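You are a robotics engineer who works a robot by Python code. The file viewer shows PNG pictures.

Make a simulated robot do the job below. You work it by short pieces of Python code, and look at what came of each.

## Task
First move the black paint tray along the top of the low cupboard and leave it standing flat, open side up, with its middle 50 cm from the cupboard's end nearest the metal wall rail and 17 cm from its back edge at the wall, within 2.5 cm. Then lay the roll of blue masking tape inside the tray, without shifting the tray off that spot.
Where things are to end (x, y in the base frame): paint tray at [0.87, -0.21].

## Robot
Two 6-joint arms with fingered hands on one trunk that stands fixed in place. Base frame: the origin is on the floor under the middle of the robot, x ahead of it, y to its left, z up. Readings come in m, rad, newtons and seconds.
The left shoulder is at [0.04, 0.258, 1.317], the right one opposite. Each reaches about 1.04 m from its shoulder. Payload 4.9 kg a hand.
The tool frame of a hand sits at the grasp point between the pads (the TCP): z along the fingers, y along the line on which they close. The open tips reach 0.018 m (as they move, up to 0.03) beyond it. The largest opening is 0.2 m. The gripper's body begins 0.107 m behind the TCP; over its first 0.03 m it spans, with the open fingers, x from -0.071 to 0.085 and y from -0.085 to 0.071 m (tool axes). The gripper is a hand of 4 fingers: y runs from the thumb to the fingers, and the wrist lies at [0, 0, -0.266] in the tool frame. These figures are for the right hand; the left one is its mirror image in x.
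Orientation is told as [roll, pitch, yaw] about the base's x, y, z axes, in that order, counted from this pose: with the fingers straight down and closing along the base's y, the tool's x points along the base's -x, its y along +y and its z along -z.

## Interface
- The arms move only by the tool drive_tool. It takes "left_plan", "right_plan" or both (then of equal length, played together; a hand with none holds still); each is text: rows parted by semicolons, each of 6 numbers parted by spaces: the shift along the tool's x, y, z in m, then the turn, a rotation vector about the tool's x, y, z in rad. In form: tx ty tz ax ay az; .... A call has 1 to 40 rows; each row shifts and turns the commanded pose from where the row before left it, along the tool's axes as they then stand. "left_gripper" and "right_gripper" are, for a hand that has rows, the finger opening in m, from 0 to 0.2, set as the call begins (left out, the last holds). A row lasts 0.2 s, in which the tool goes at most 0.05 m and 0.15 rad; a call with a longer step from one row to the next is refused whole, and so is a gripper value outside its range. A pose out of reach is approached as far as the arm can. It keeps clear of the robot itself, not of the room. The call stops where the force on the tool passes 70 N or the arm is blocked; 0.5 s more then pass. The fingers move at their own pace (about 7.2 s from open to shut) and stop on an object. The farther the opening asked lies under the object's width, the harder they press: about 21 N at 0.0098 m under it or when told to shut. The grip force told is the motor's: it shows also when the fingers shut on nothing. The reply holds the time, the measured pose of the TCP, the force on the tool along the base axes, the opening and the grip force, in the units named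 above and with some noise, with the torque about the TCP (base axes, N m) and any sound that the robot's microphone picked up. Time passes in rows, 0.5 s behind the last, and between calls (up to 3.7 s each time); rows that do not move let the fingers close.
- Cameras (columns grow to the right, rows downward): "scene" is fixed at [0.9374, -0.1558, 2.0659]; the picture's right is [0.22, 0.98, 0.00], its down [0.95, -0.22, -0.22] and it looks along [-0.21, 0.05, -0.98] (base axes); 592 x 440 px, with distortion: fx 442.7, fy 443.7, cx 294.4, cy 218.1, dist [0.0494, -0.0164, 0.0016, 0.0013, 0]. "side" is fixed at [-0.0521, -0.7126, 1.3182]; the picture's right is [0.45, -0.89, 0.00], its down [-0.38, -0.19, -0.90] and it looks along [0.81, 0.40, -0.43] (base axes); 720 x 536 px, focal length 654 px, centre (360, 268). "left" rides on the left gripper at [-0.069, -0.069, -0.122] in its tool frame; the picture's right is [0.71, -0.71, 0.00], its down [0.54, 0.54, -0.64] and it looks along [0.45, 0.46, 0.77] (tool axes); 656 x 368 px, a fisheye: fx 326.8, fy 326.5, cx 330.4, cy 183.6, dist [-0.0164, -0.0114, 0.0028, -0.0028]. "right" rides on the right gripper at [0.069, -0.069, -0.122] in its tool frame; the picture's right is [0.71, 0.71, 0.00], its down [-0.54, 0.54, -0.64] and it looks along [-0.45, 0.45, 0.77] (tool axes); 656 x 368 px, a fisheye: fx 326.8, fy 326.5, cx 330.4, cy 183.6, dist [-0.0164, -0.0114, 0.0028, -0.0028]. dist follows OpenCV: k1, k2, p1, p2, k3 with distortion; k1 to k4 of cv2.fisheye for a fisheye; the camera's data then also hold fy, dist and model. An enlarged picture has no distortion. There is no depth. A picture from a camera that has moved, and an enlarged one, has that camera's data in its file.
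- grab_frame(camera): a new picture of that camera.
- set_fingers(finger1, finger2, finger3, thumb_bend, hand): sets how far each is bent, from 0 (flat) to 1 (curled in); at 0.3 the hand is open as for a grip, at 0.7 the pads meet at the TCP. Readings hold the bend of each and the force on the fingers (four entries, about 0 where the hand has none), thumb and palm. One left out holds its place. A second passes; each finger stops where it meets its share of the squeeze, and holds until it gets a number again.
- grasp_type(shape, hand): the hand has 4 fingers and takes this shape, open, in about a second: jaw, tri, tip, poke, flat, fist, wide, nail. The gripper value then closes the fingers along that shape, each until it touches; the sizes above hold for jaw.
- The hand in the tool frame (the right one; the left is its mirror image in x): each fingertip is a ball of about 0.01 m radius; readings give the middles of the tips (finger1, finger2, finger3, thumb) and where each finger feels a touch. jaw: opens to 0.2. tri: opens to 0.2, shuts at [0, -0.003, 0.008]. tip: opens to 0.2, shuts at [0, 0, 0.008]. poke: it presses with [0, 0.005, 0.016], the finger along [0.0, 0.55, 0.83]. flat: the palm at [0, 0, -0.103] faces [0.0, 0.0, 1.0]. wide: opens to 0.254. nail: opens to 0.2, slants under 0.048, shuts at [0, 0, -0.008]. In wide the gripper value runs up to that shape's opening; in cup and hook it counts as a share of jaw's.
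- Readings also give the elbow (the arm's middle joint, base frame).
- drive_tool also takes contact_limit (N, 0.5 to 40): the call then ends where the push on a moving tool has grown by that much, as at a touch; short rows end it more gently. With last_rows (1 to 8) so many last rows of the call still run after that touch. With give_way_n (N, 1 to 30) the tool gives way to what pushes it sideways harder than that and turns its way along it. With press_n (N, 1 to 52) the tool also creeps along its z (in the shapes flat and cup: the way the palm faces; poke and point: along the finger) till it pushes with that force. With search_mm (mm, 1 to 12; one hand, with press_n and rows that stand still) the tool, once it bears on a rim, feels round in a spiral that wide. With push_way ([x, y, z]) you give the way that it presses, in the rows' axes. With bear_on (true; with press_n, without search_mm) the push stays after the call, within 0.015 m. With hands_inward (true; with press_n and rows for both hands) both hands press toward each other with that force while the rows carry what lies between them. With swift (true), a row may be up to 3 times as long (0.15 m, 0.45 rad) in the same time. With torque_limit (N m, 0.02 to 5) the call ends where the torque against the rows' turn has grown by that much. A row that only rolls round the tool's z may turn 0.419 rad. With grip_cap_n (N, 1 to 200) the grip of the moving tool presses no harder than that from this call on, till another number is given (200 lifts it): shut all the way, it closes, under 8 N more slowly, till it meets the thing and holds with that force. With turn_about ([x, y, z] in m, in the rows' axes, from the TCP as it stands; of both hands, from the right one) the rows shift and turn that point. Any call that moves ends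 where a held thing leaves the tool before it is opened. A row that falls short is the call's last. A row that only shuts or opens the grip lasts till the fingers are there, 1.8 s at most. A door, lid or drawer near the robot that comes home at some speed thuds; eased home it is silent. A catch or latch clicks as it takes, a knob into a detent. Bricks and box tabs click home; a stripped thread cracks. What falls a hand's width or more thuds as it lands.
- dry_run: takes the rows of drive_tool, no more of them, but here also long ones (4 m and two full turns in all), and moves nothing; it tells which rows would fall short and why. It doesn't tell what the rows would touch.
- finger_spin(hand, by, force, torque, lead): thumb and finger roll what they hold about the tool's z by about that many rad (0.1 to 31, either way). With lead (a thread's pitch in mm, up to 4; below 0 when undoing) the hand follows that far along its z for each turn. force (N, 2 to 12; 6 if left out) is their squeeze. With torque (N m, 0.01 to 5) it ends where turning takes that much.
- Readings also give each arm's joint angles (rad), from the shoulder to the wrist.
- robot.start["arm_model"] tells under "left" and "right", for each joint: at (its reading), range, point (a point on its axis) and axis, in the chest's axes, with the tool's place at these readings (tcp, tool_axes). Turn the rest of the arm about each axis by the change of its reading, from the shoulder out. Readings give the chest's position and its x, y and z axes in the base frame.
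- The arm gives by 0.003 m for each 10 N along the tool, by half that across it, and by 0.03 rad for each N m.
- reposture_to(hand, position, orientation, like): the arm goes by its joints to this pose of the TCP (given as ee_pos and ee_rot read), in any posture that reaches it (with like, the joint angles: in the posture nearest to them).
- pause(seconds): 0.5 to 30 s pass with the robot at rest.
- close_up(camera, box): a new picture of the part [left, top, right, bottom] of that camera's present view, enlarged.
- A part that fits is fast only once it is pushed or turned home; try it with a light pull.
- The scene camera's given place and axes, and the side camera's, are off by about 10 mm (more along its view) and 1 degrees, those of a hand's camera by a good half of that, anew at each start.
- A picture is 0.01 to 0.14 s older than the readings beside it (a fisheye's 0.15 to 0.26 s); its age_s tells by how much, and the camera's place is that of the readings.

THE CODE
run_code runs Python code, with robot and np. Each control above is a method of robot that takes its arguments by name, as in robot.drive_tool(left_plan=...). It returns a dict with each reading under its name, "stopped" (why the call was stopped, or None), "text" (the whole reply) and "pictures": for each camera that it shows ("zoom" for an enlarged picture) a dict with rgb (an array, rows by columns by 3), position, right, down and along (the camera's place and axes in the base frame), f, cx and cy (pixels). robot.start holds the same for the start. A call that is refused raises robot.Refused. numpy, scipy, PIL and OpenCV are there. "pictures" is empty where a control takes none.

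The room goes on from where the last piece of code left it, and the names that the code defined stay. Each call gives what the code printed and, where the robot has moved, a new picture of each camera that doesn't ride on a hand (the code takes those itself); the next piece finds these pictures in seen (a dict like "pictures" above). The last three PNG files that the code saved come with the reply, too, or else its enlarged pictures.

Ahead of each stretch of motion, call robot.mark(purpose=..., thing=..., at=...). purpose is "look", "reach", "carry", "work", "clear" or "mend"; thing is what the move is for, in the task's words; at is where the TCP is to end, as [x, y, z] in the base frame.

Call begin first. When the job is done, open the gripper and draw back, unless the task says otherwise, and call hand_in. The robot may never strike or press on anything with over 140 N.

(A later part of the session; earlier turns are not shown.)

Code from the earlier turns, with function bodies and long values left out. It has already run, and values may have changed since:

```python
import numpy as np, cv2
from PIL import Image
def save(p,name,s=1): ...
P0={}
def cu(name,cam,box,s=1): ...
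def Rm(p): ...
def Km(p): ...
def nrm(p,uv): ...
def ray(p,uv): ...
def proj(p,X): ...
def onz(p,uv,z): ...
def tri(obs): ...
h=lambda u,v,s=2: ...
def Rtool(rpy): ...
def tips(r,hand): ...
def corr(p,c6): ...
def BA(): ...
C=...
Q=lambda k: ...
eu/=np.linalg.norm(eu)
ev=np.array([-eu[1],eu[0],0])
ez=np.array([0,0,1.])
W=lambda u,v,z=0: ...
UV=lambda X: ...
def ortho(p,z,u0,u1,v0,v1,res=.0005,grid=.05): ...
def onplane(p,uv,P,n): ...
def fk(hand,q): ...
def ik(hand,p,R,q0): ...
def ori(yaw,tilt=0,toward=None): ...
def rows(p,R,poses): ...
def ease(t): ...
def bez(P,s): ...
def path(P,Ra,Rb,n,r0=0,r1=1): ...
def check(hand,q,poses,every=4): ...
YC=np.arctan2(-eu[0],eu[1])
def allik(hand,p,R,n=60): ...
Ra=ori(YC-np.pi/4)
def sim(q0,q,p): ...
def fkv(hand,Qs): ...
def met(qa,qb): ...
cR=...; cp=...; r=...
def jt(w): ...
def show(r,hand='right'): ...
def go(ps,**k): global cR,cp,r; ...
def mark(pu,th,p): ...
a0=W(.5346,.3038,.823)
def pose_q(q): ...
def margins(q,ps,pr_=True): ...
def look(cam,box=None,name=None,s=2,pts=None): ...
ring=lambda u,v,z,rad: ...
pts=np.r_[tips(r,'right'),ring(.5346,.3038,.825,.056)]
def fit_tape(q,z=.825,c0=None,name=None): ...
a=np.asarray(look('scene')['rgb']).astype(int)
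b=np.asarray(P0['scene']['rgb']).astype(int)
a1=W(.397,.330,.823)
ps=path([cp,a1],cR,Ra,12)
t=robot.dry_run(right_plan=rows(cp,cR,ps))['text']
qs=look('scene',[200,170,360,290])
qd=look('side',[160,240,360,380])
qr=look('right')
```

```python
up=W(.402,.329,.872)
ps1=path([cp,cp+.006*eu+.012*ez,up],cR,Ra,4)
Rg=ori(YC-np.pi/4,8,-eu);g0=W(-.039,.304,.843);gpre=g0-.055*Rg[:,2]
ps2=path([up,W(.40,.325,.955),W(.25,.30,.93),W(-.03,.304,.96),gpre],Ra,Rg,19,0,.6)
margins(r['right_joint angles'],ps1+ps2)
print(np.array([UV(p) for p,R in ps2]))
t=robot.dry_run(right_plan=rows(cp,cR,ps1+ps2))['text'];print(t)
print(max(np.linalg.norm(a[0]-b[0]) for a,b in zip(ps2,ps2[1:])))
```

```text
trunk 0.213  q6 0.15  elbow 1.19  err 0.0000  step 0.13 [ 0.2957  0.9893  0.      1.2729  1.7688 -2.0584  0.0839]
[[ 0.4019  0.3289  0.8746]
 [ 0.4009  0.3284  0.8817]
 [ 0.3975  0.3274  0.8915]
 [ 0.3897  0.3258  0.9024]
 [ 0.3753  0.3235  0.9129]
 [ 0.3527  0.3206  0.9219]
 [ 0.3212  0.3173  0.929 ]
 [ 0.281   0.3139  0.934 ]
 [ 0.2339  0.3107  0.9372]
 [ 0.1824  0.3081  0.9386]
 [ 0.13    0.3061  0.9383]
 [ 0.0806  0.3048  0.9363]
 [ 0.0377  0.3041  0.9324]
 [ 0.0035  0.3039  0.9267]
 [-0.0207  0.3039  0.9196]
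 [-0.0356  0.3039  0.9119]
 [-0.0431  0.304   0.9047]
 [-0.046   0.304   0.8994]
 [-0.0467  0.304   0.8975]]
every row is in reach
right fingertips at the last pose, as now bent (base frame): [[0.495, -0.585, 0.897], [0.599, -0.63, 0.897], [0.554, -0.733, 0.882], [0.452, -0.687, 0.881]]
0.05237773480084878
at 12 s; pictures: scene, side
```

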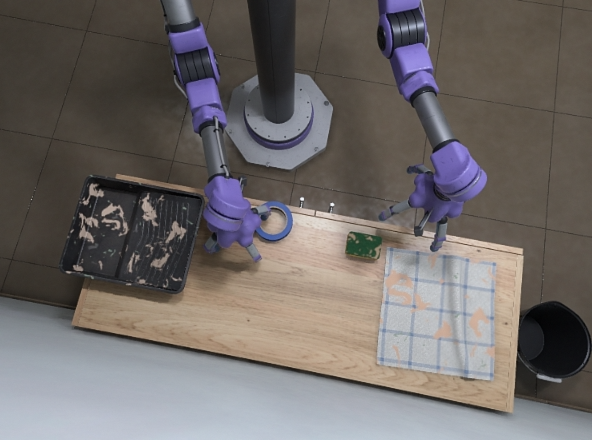

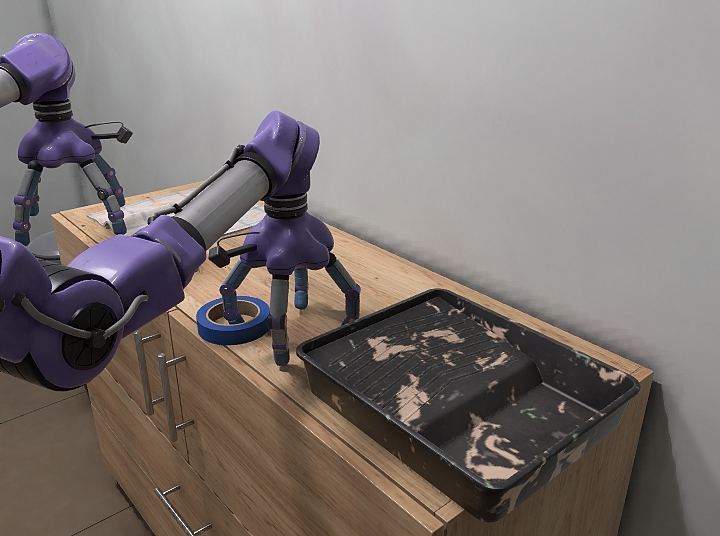

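```python
ps2=path([up,W(.40,.325,.955),W(.25,.30,.925),W(-.03,.304,.96),gpre],Ra,Rg,21,0,.6)
mark('clear','roll of blue masking tape',up);go(ps1)
mark('reach','black paint tray',g0);go(ps2,right_gripper=.056)
def rect(uc,vc,yaw=0,z=.865,a=.17,b=.14):
    P=[(x,y) for x in np.linspace(-a,a,35) for y in(-b,b)]+[(x,y) for y in np.linspace(-b,b,29) for x in(-a,a)]
    c,s=np.cos(yaw),np.sin(yaw);return np.array([W(uc+c*x-s*y,vc+s*x+c*y,z) for x,y in P])
pts=np.r_[tips(r,'right'),rect(.121,.269),ring(.484,.381,.825,.056)]
look('right',None,'a',pts=pts);look('scene',[30,140,330,365],'b',pts=pts);
```

```text
t 13.4 stopped None uv [0.4026 0.3288 0.873 ] rot [0.005, 0.0, -1.198] F [-0.2, -0.1, 0.2] T [-0.02, 0.03, -0.01] w 0.1403 g 0.1 ff [0.0, 0.0, 0.0, 0.0, 0.0, 0.0] 
 tips [[0.0804, 0.0001, 0.0078], [-0.0007, 0.0794, 0.0081], [-0.0796, -0.0002, 0.0082], [0.0, -0.0792, 0.0086]] q [0.653, -0.037, 0.0, 1.251, 0.908, -2.438, 0.578]
["right joints allow a turn about the tool's z of: [2.443, -3.491]"]
 err [0.0004 0.0004 0.001 ] [ 0.0018 -0.0047 -0.0027]
t 17.9 stopped None uv [-0.0458  0.3035  0.8979] rot [0.096, 0.096, -1.193] F [0.1, -0.6, 0.7] T [0.01, -0.02, 0.02] w 0.0557 g 0.1 ff [0.1, 0.1, 0.0, 0.1, 0.1, 0.1] 
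 tips [[0.0372, 0.0003, 0.008], [0.0003, 0.0371, 0.0083], [-0.0373, 0.0005, 0.0083], [0.0004, -0.0385, 0.0084]] q [0.297, 0.988, 0.0, 1.276, 1.766, -2.063, 0.091]
["right joints allow a turn about the tool's z of: [2.793, -2.967]"]
 err [0.0008 0.0006 0.0004] [-0.0035  0.0019 -0.0023]
at 18 s; pictures: scene, side, a.png, b.png
```

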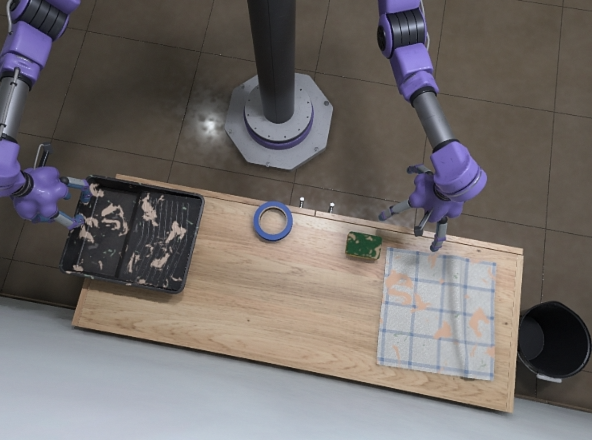

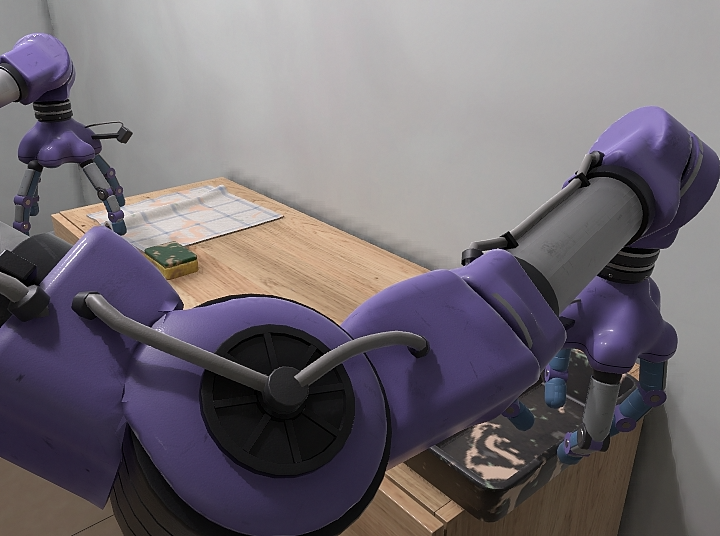

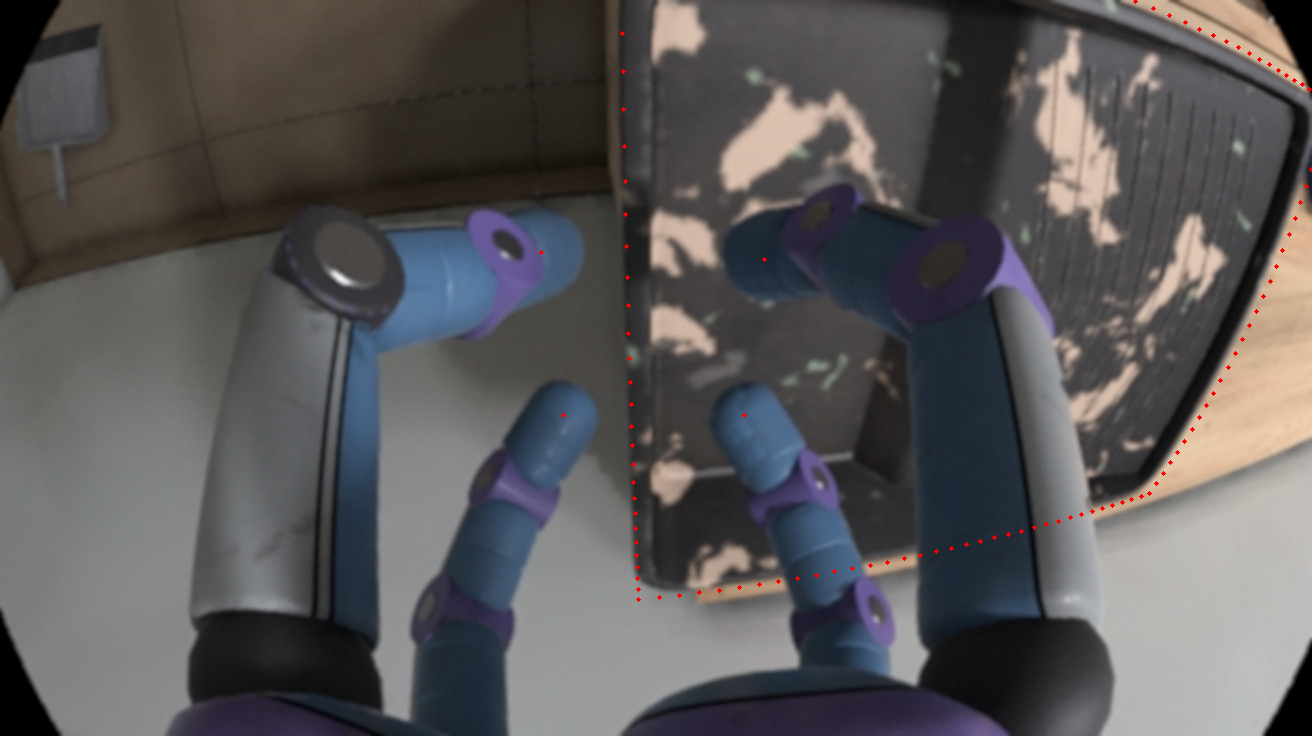

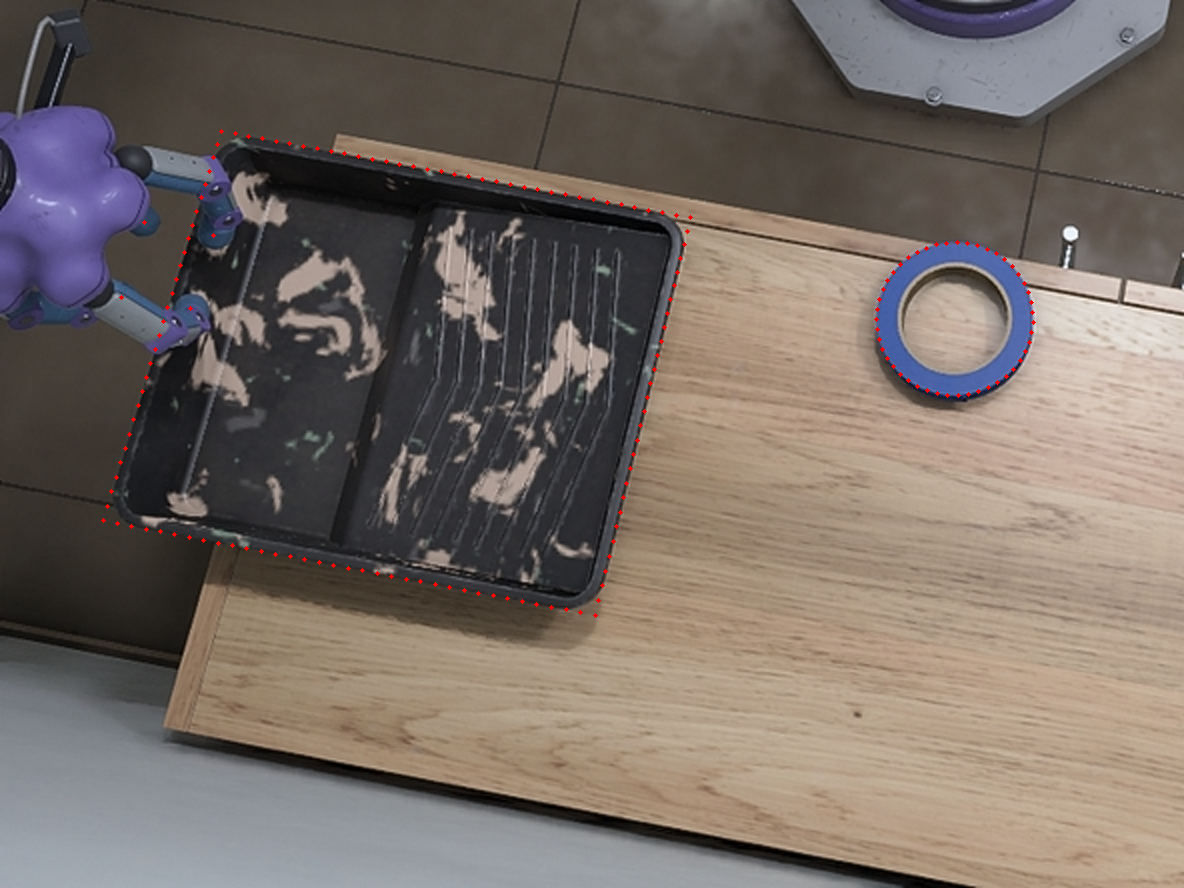

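```python
g0=W(-.040,.304,.843)
mark('reach','black paint tray',g0)
go(path([cp,g0],cR,Rg,6))
if r['stopped'] is None and max(r['right_finger forces'])<1:
    go([(cp,cR)],right_gripper=0.)
pts=np.r_[tips(r,'right'),rect(.121,.269),ring(.484,.381,.825,.056)]
look('right',None,'a',pts=pts);look('scene',[30,140,330,365],'b',pts=pts);look('side',[420,330,690,532],'c');
```

```text
t 19.4 stopped None uv [-0.0403  0.3039  0.8444] rot [0.096, 0.096, -1.193] F [0.4, -0.1, 0.3] T [-0.03, 0.0, 0.0] w 0.0557 g 0.0 ff [0.1, 0.0, 0.0, 0.0, 0.0, 0.0] 
 tips [[0.0372, 0.0003, 0.008], [0.0003, 0.0371, 0.0083], [-0.0373, 0.0005, 0.0083], [0.0004, -0.0385, 0.0084]] q [0.29, 0.908, 0.0, 1.206, 1.637, -1.969, -0.007]
["right joints allow a turn about the tool's z of: [2.967, -2.967]"]
 err [ 0.     -0.0003  0.0014] [-0.0035  0.0019 -0.0023]
t 21.9 stopped None uv [-0.0401  0.3043  0.845 ] rot [0.096, 0.096, -1.193] F [0.7, -0.5, 0.4] T [0.02, 0.03, 0.04] w 0.0051 g 21.0 ff [18.8, 20.7, 20.6, 0.1, 23.2, 0.0] 
 tips [[0.0122, 0.0005, 0.0068], [0.0014, 0.0121, 0.0082], [-0.0103, -0.0002, 0.0069], [-0.0002, -0.01, 0.0063]] q [0.29, 0.906, 0.0, 1.206, 1.635, -1.967, -0.009]
['right_mean force: [0.08, -0.02, 0.12]', 'right_touch: [[0.0069, -0.001, 0.0069], [-0.0006, 0.0063, 0.0085], [-0.0045, 0.0007, 0.008], [0.0025, -0.0054, 0.0067]]', "right joints allow a turn about the tool's z of: [2.967, -2.967]"]
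 err [-0.0003 -0.      0.002 ] [-0.0035  0.0019 -0.0023]
at 22 s; pictures: scene, side, a.png, b.png, c.png
```

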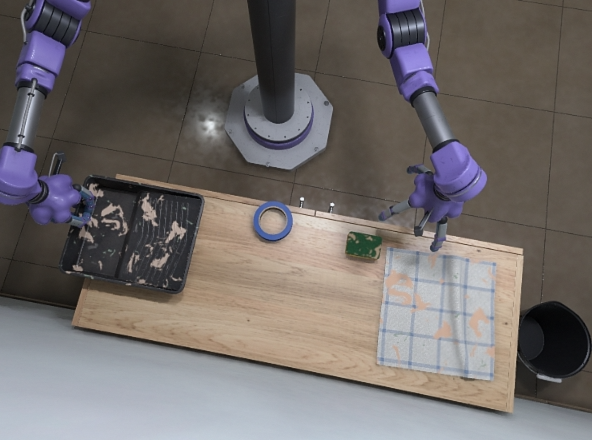

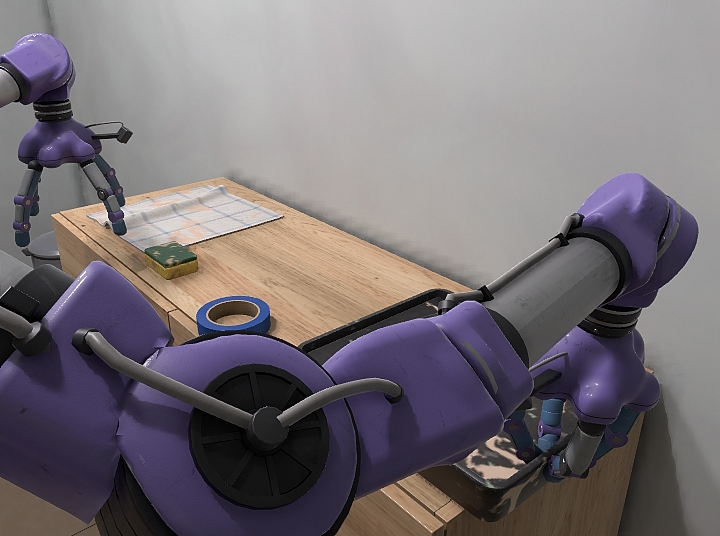

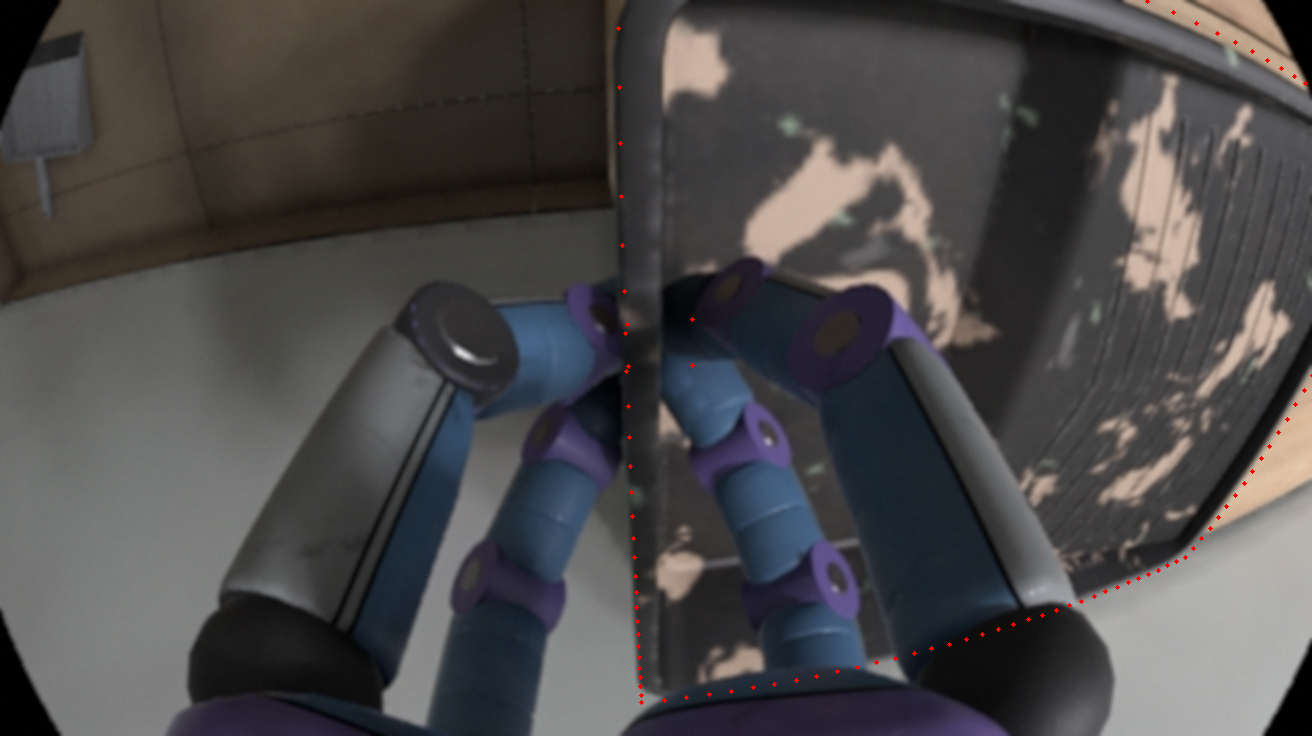

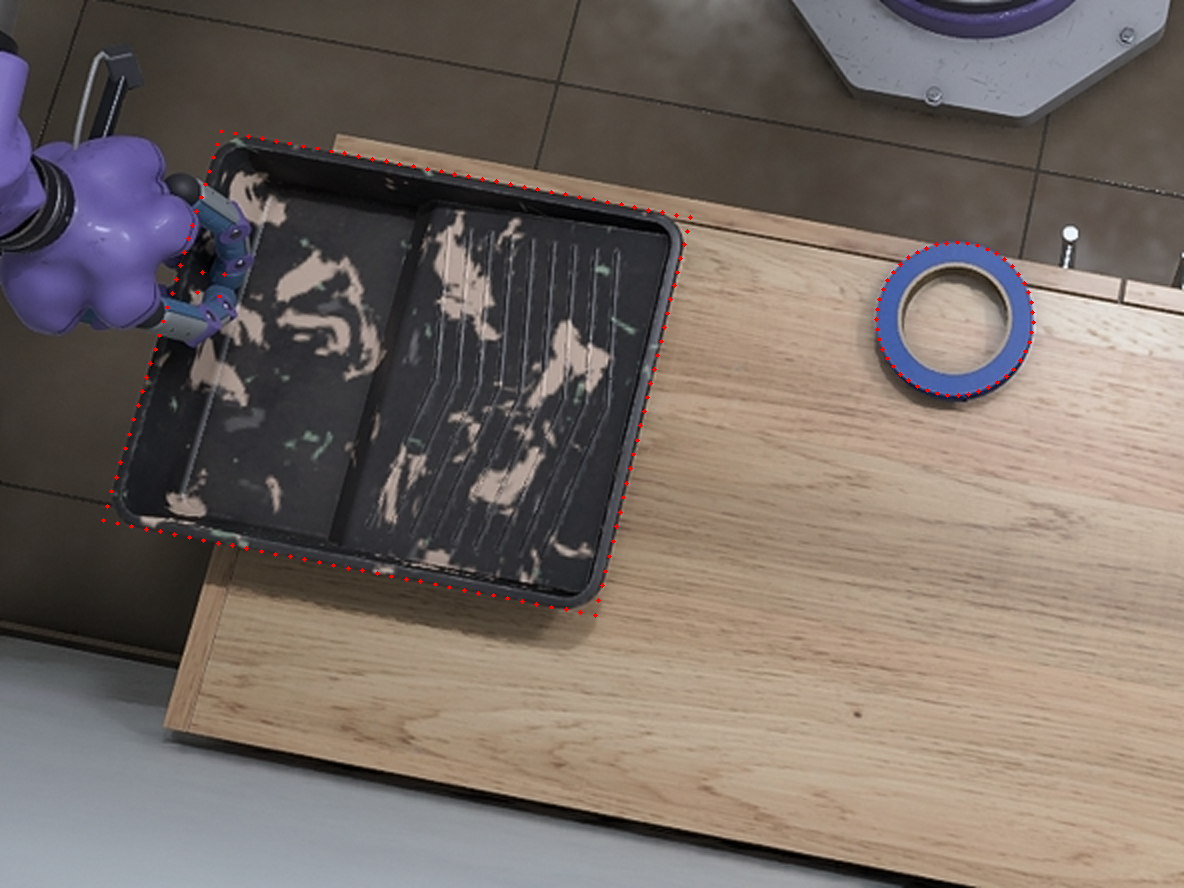

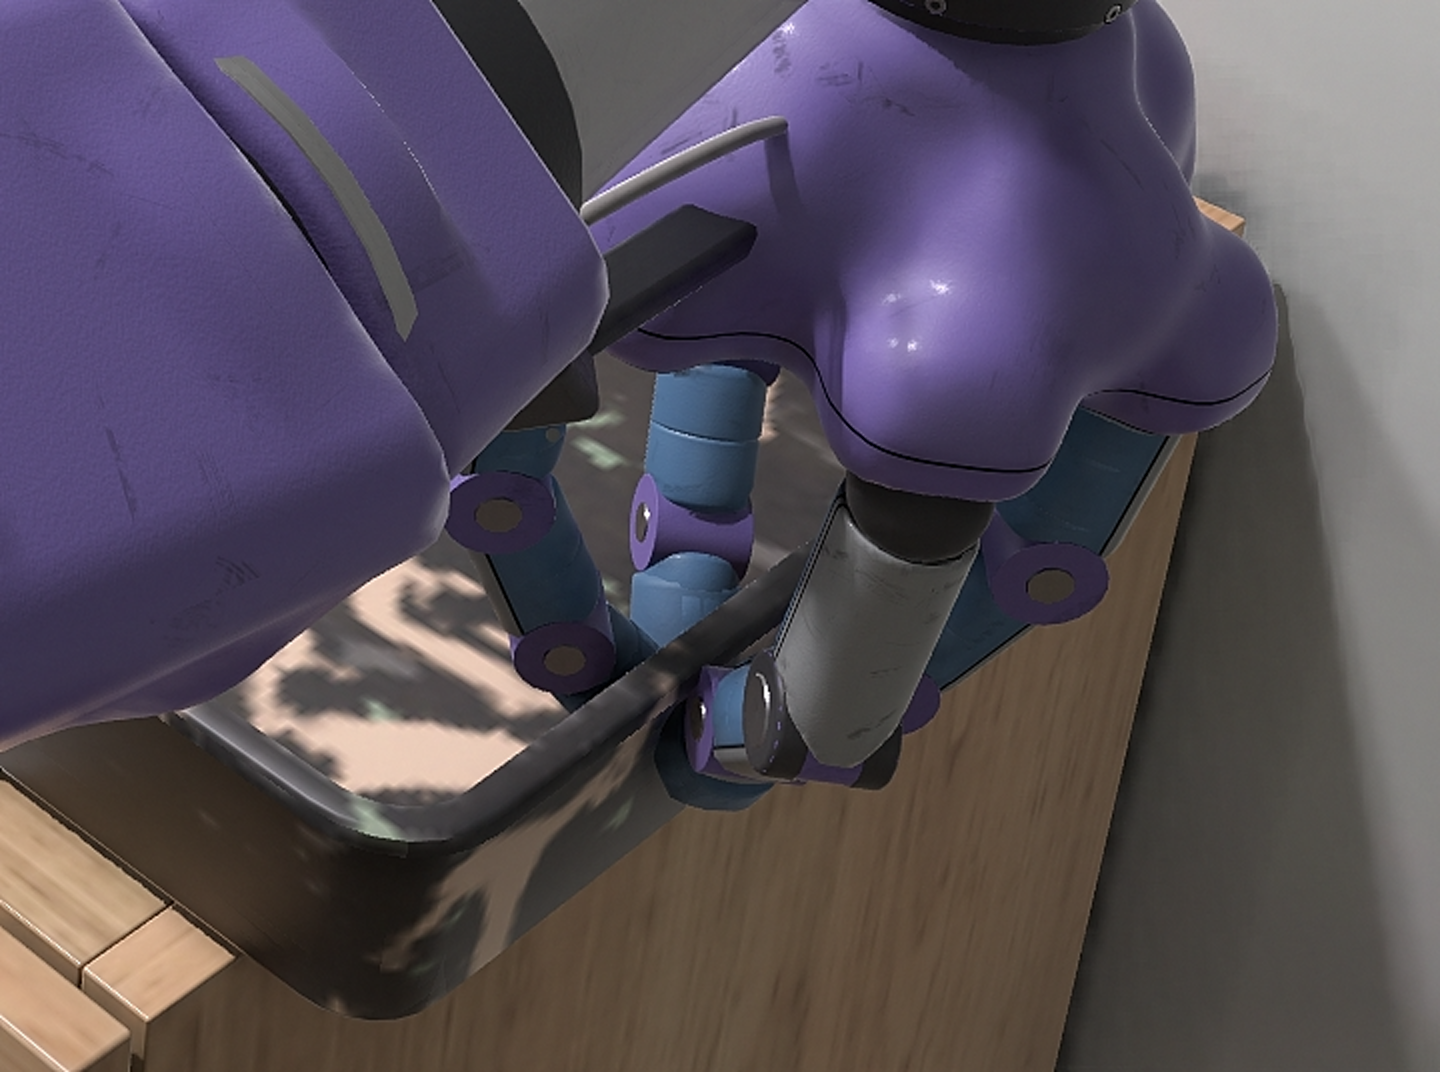

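```python
gz=g0+.0025*ez
gm=gz+.135*eu-.075*ev;g1=gz+.380*eu-.100*ev
ps=path([cp,gz+.01*eu-.006*ev,gm],cR,Rg,11)
t=robot.dry_run(right_plan=rows(cp,cR,ps+path([gm,g1],Rg,Rg,10)))['text'];print(t);assert t.startswith('every')
mark('carry','black paint tray',g1);go(ps)
pts=np.r_[rect(.121+.135,.269-.075),ring(.484,.381,.825,.056)]
look('scene',[60,150,360,375],'b',pts=pts);look('side',[200,220,620,532],'c',pts=pts);
```

```text
every row is in reach
right fingertips at the last pose, as now bent (base frame): [[0.767, -0.333, 0.84], [0.781, -0.339, 0.839], [0.774, -0.354, 0.838], [0.761, -0.348, 0.838]]
t 24.6 stopped None uv [0.0971 0.2304 0.8463] rot [0.094, 0.096, -1.193] F [-0.1, -1.0, -0.8] T [-0.01, 0.03, 0.01] w 0.0051 g 21.1 ff [19.3, 20.2, 21.4, 0.0, 24.5, 0.1] 
 tips [[0.0122, 0.0005, 0.0068], [0.0014, 0.0121, 0.0082], [-0.0103, -0.0002, 0.0069], [-0.0002, -0.01, 0.0063]] q [0.661, 0.562, 0.0, 0.972, 1.279, -2.082, 0.042]
['right_touch: [[0.0073, -0.0019, 0.0064], [-0.0026, 0.0071, 0.0063], [-0.0066, 0.0016, 0.0082], [0.0028, -0.0053, 0.0081]]', "right joints allow a turn about the tool's z of: [2.967, -2.967]"]
 err [-0.0005  0.0025  0.0008] [-0.0042  0.0037 -0.0021]
at 25 s; pictures: scene, side, b.png, c.png
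```

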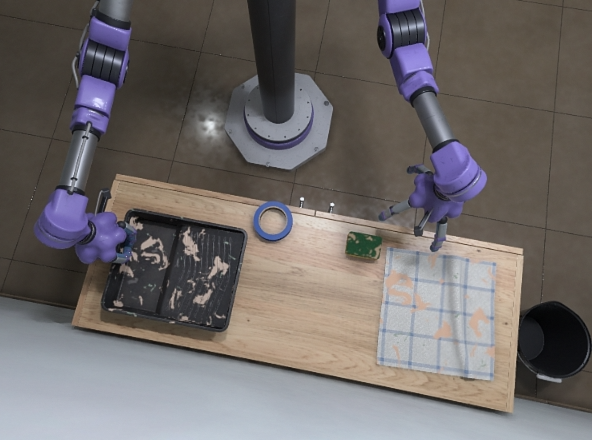

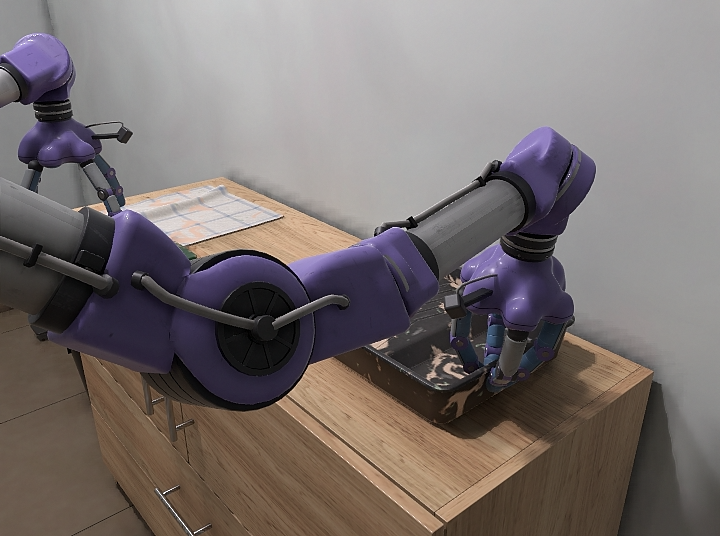

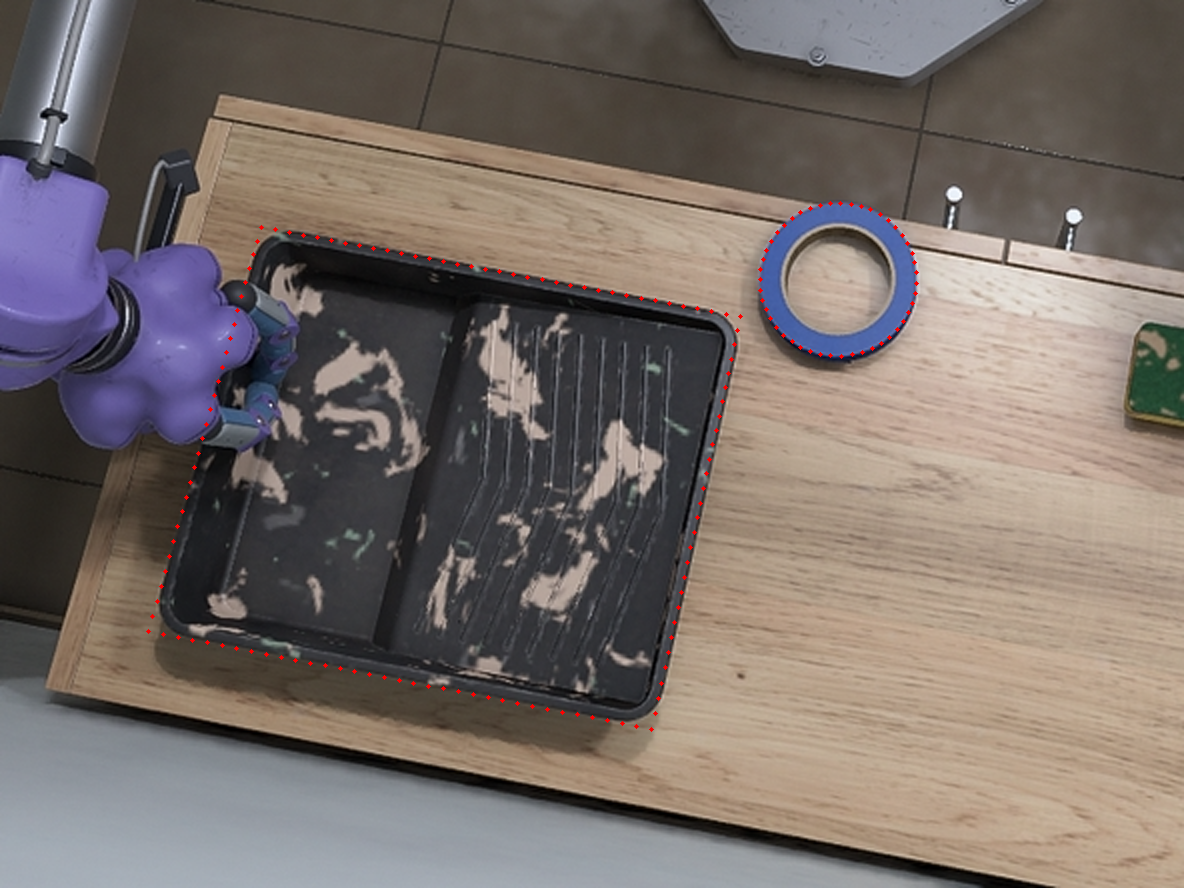

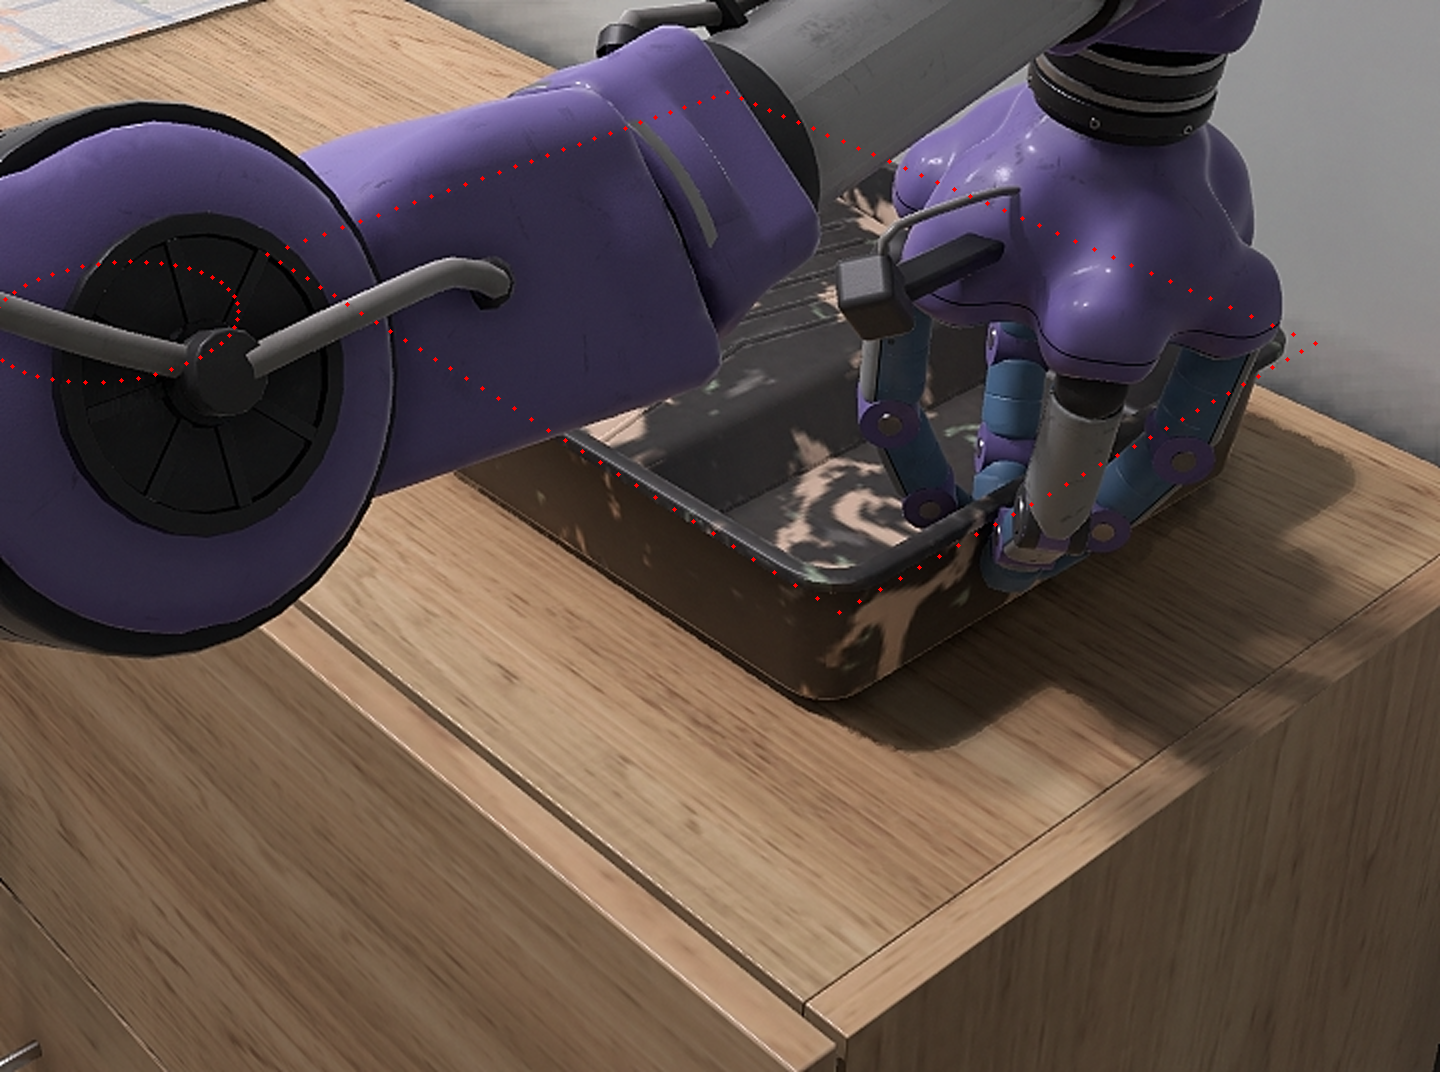

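```python
g1=g0+.380*eu-.100*ev+.001*ez
ps=path([cp,gm+.045*eu-.026*ev,gm+.10*eu-.025*ev,g1],cR,Rg,14)
mark('carry','black paint tray',g1);go(ps)
pts=np.r_[rect(.5,.17),ring(.484,.381,.825,.056)]
look('scene',[140,180,400,375],'b',pts=pts);look('right',None,'a',pts=pts);
```

```text
t 27.7 stopped None uv [0.3418 0.2037 0.8432] rot [0.094, 0.096, -1.193] F [-0.2, 0.4, -0.4] T [0.02, 0.01, -0.03] w 0.0046 g 21.2 ff [20.6, 20.0, 22.6, 0.0, 24.9, 0.0] 
 tips [[0.0122, 0.0005, 0.0068], [0.0015, 0.0106, 0.0074], [-0.0108, -0.0004, 0.008], [-0.0008, -0.0115, 0.008]] q [0.97, 0.166, 0.0, 0.6, 0.819, -1.871, 0.086]
['right_touch: [[0.0076, -0.0019, 0.0083], [-0.0026, 0.0071, 0.0087], [-0.0054, 0.0006, 0.0089], [0.0019, -0.0058, 0.0089]]', "right joints allow a turn about the tool's z of: [2.793, -2.967]"]
 err [ 0.001   0.0015 -0.0008] [-0.0042  0.0037 -0.0021]
at 28 s; pictures: scene, side, b.png, a.png
```

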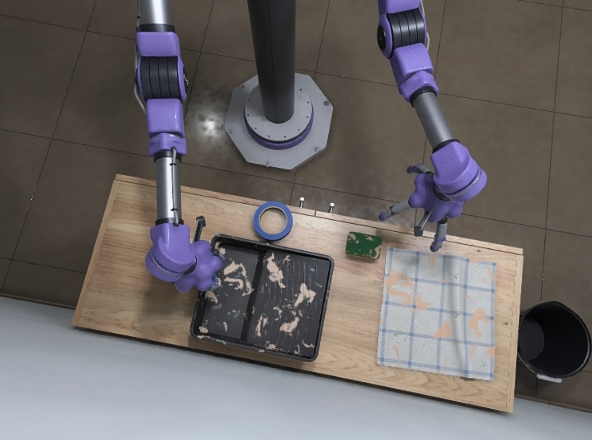

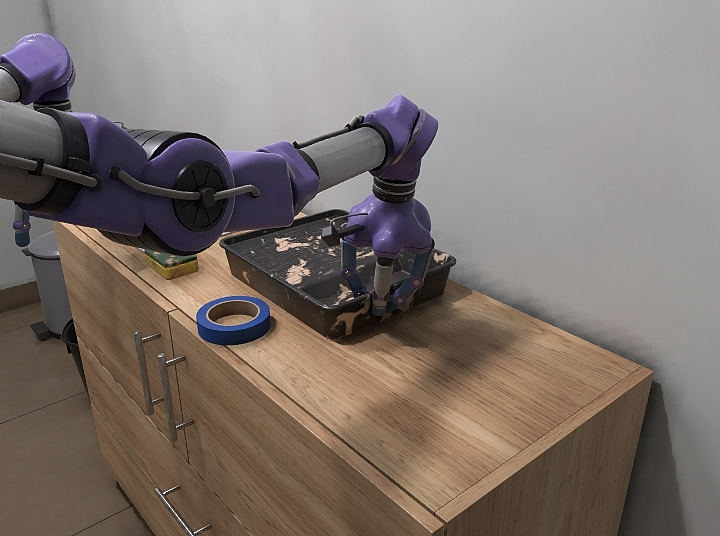

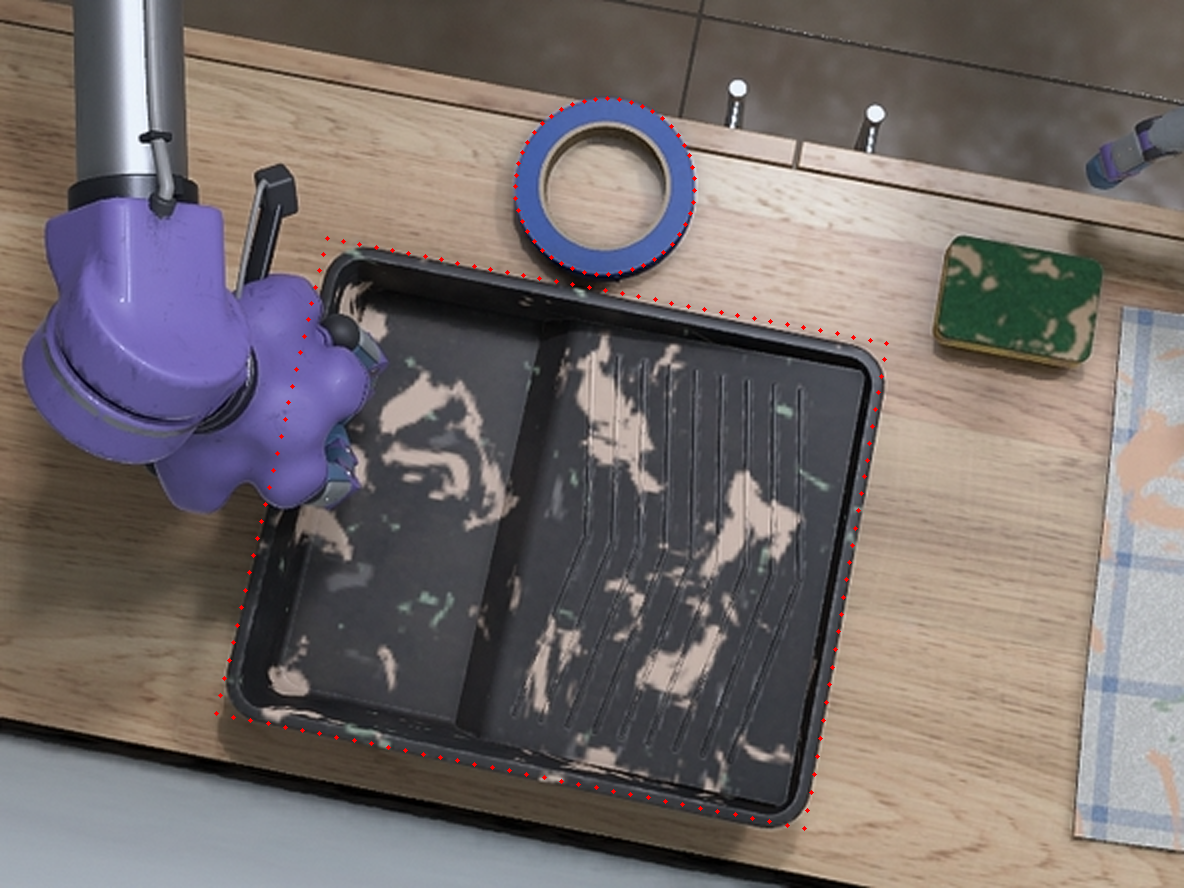

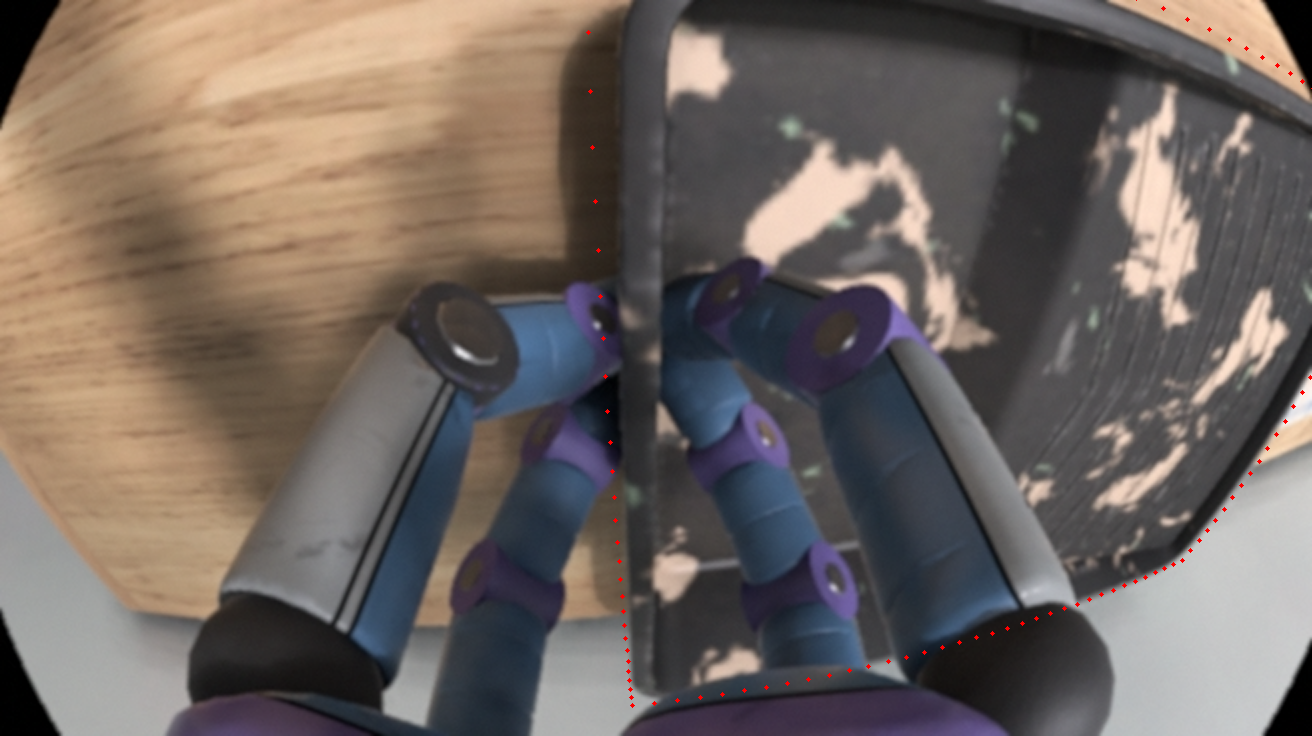

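```python
up=W(.338,.222,.917)
mark('clear','black paint tray',up)
go([(cp,cR)],right_gripper=.046)
ps=path([cp,cp-.06*Rg[:,2],up],cR,Rg,6)
margins(r['right_joint angles'],ps)
assert r['right_width']>.04
go(ps)
f=np.radians(27);n_=np.cos(f)*ev-np.sin(f)*eu;t_=np.cos(f)*eu+np.sin(f)*ev
mark('reach','roll of blue masking tape',W(.484,.381,.823)+.047*n_)
r=robot.grasp_type(shape='tip',hand='right');show(r)
pts=np.r_[rect(.5,.17),ring(.484,.381,.825,.056),tips(r,'right')]
look('scene',[140,180,400,375],'b',pts=pts);look('side',[180,120,500,360],'a',pts=pts);
```

```text
t 28.9 stopped None uv [0.3418 0.2035 0.843 ] rot [0.096, 0.096, -1.193] F [-0.1, -0.5, -0.4] T [0.02, -0.01, -0.01] w 0.047 g 0.2 ff [0.0, 0.1, 0.0, 0.0, 0.0, 0.0] 
 tips [[0.0328, 0.0001, 0.0082], [0.0, 0.0322, 0.0079], [-0.0328, -0.0005, 0.0076], [-0.0002, -0.0333, 0.0075]] q [0.97, 0.166, 0.0, 0.602, 0.819, -1.871, 0.084]
['right_mean force: [-0.04, 0.05, -0.36]', "right joints allow a turn about the tool's z of: [2.793, -2.967]"]
 err [ 0.0012  0.0014 -0.001 ] [-0.0035  0.0019 -0.0023]
trunk 0.501  q6 0.64  elbow 0.64  err 0.0000  step 0.09 [ 0.8969  0.1812  0.      0.9169  1.0437 -2.2231  0.3331]
t 30.4 stopped None uv [0.3383 0.221  0.9166] rot [0.098, 0.094, -1.193] F [-0.1, 0.7, 0.3] T [0.01, -0.03, -0.01] w 0.0465 g 0.0 ff [0.0, 0.0, 0.1, 0.0, 0.0, 0.0] 
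 tips [[0.0328, 0.0001, 0.0082], [0.0, 0.0322, 0.0079], [-0.0328, -0.0005, 0.0076], [-0.0002, -0.0333, 0.0075]] q [0.897, 0.18, 0.0, 0.913, 1.033, -2.215, 0.328]
["right joints allow a turn about the tool's z of: [2.618, -3.316]"]
 err [ 0.0011 -0.0001 -0.0004] [-0.0046 -0.0007 -0.0025]
t 31.3 stopped None uv [0.3384 0.2208 0.9167] rot [0.096, 0.096, -1.193] F [-0.3, -1.1, 0.2] T [0.02, 0.04, -0.05] w 0.1901 g 0.0 ff [0.1, 0.0, 0.0, 0.0, 0.0, 0.1] 
 tips [[0.1414, -0.0001, -0.0103], [0.0003, 0.1086, 0.0094], [-0.1414, 0.0007, -0.0101], [-0.0002, -0.109, 0.0083]] q [0.901, 0.18, 0.0, 0.908, 1.033, -2.217, 0.328]
at 31 s; pictures: scene, side, b.png, a.png
```

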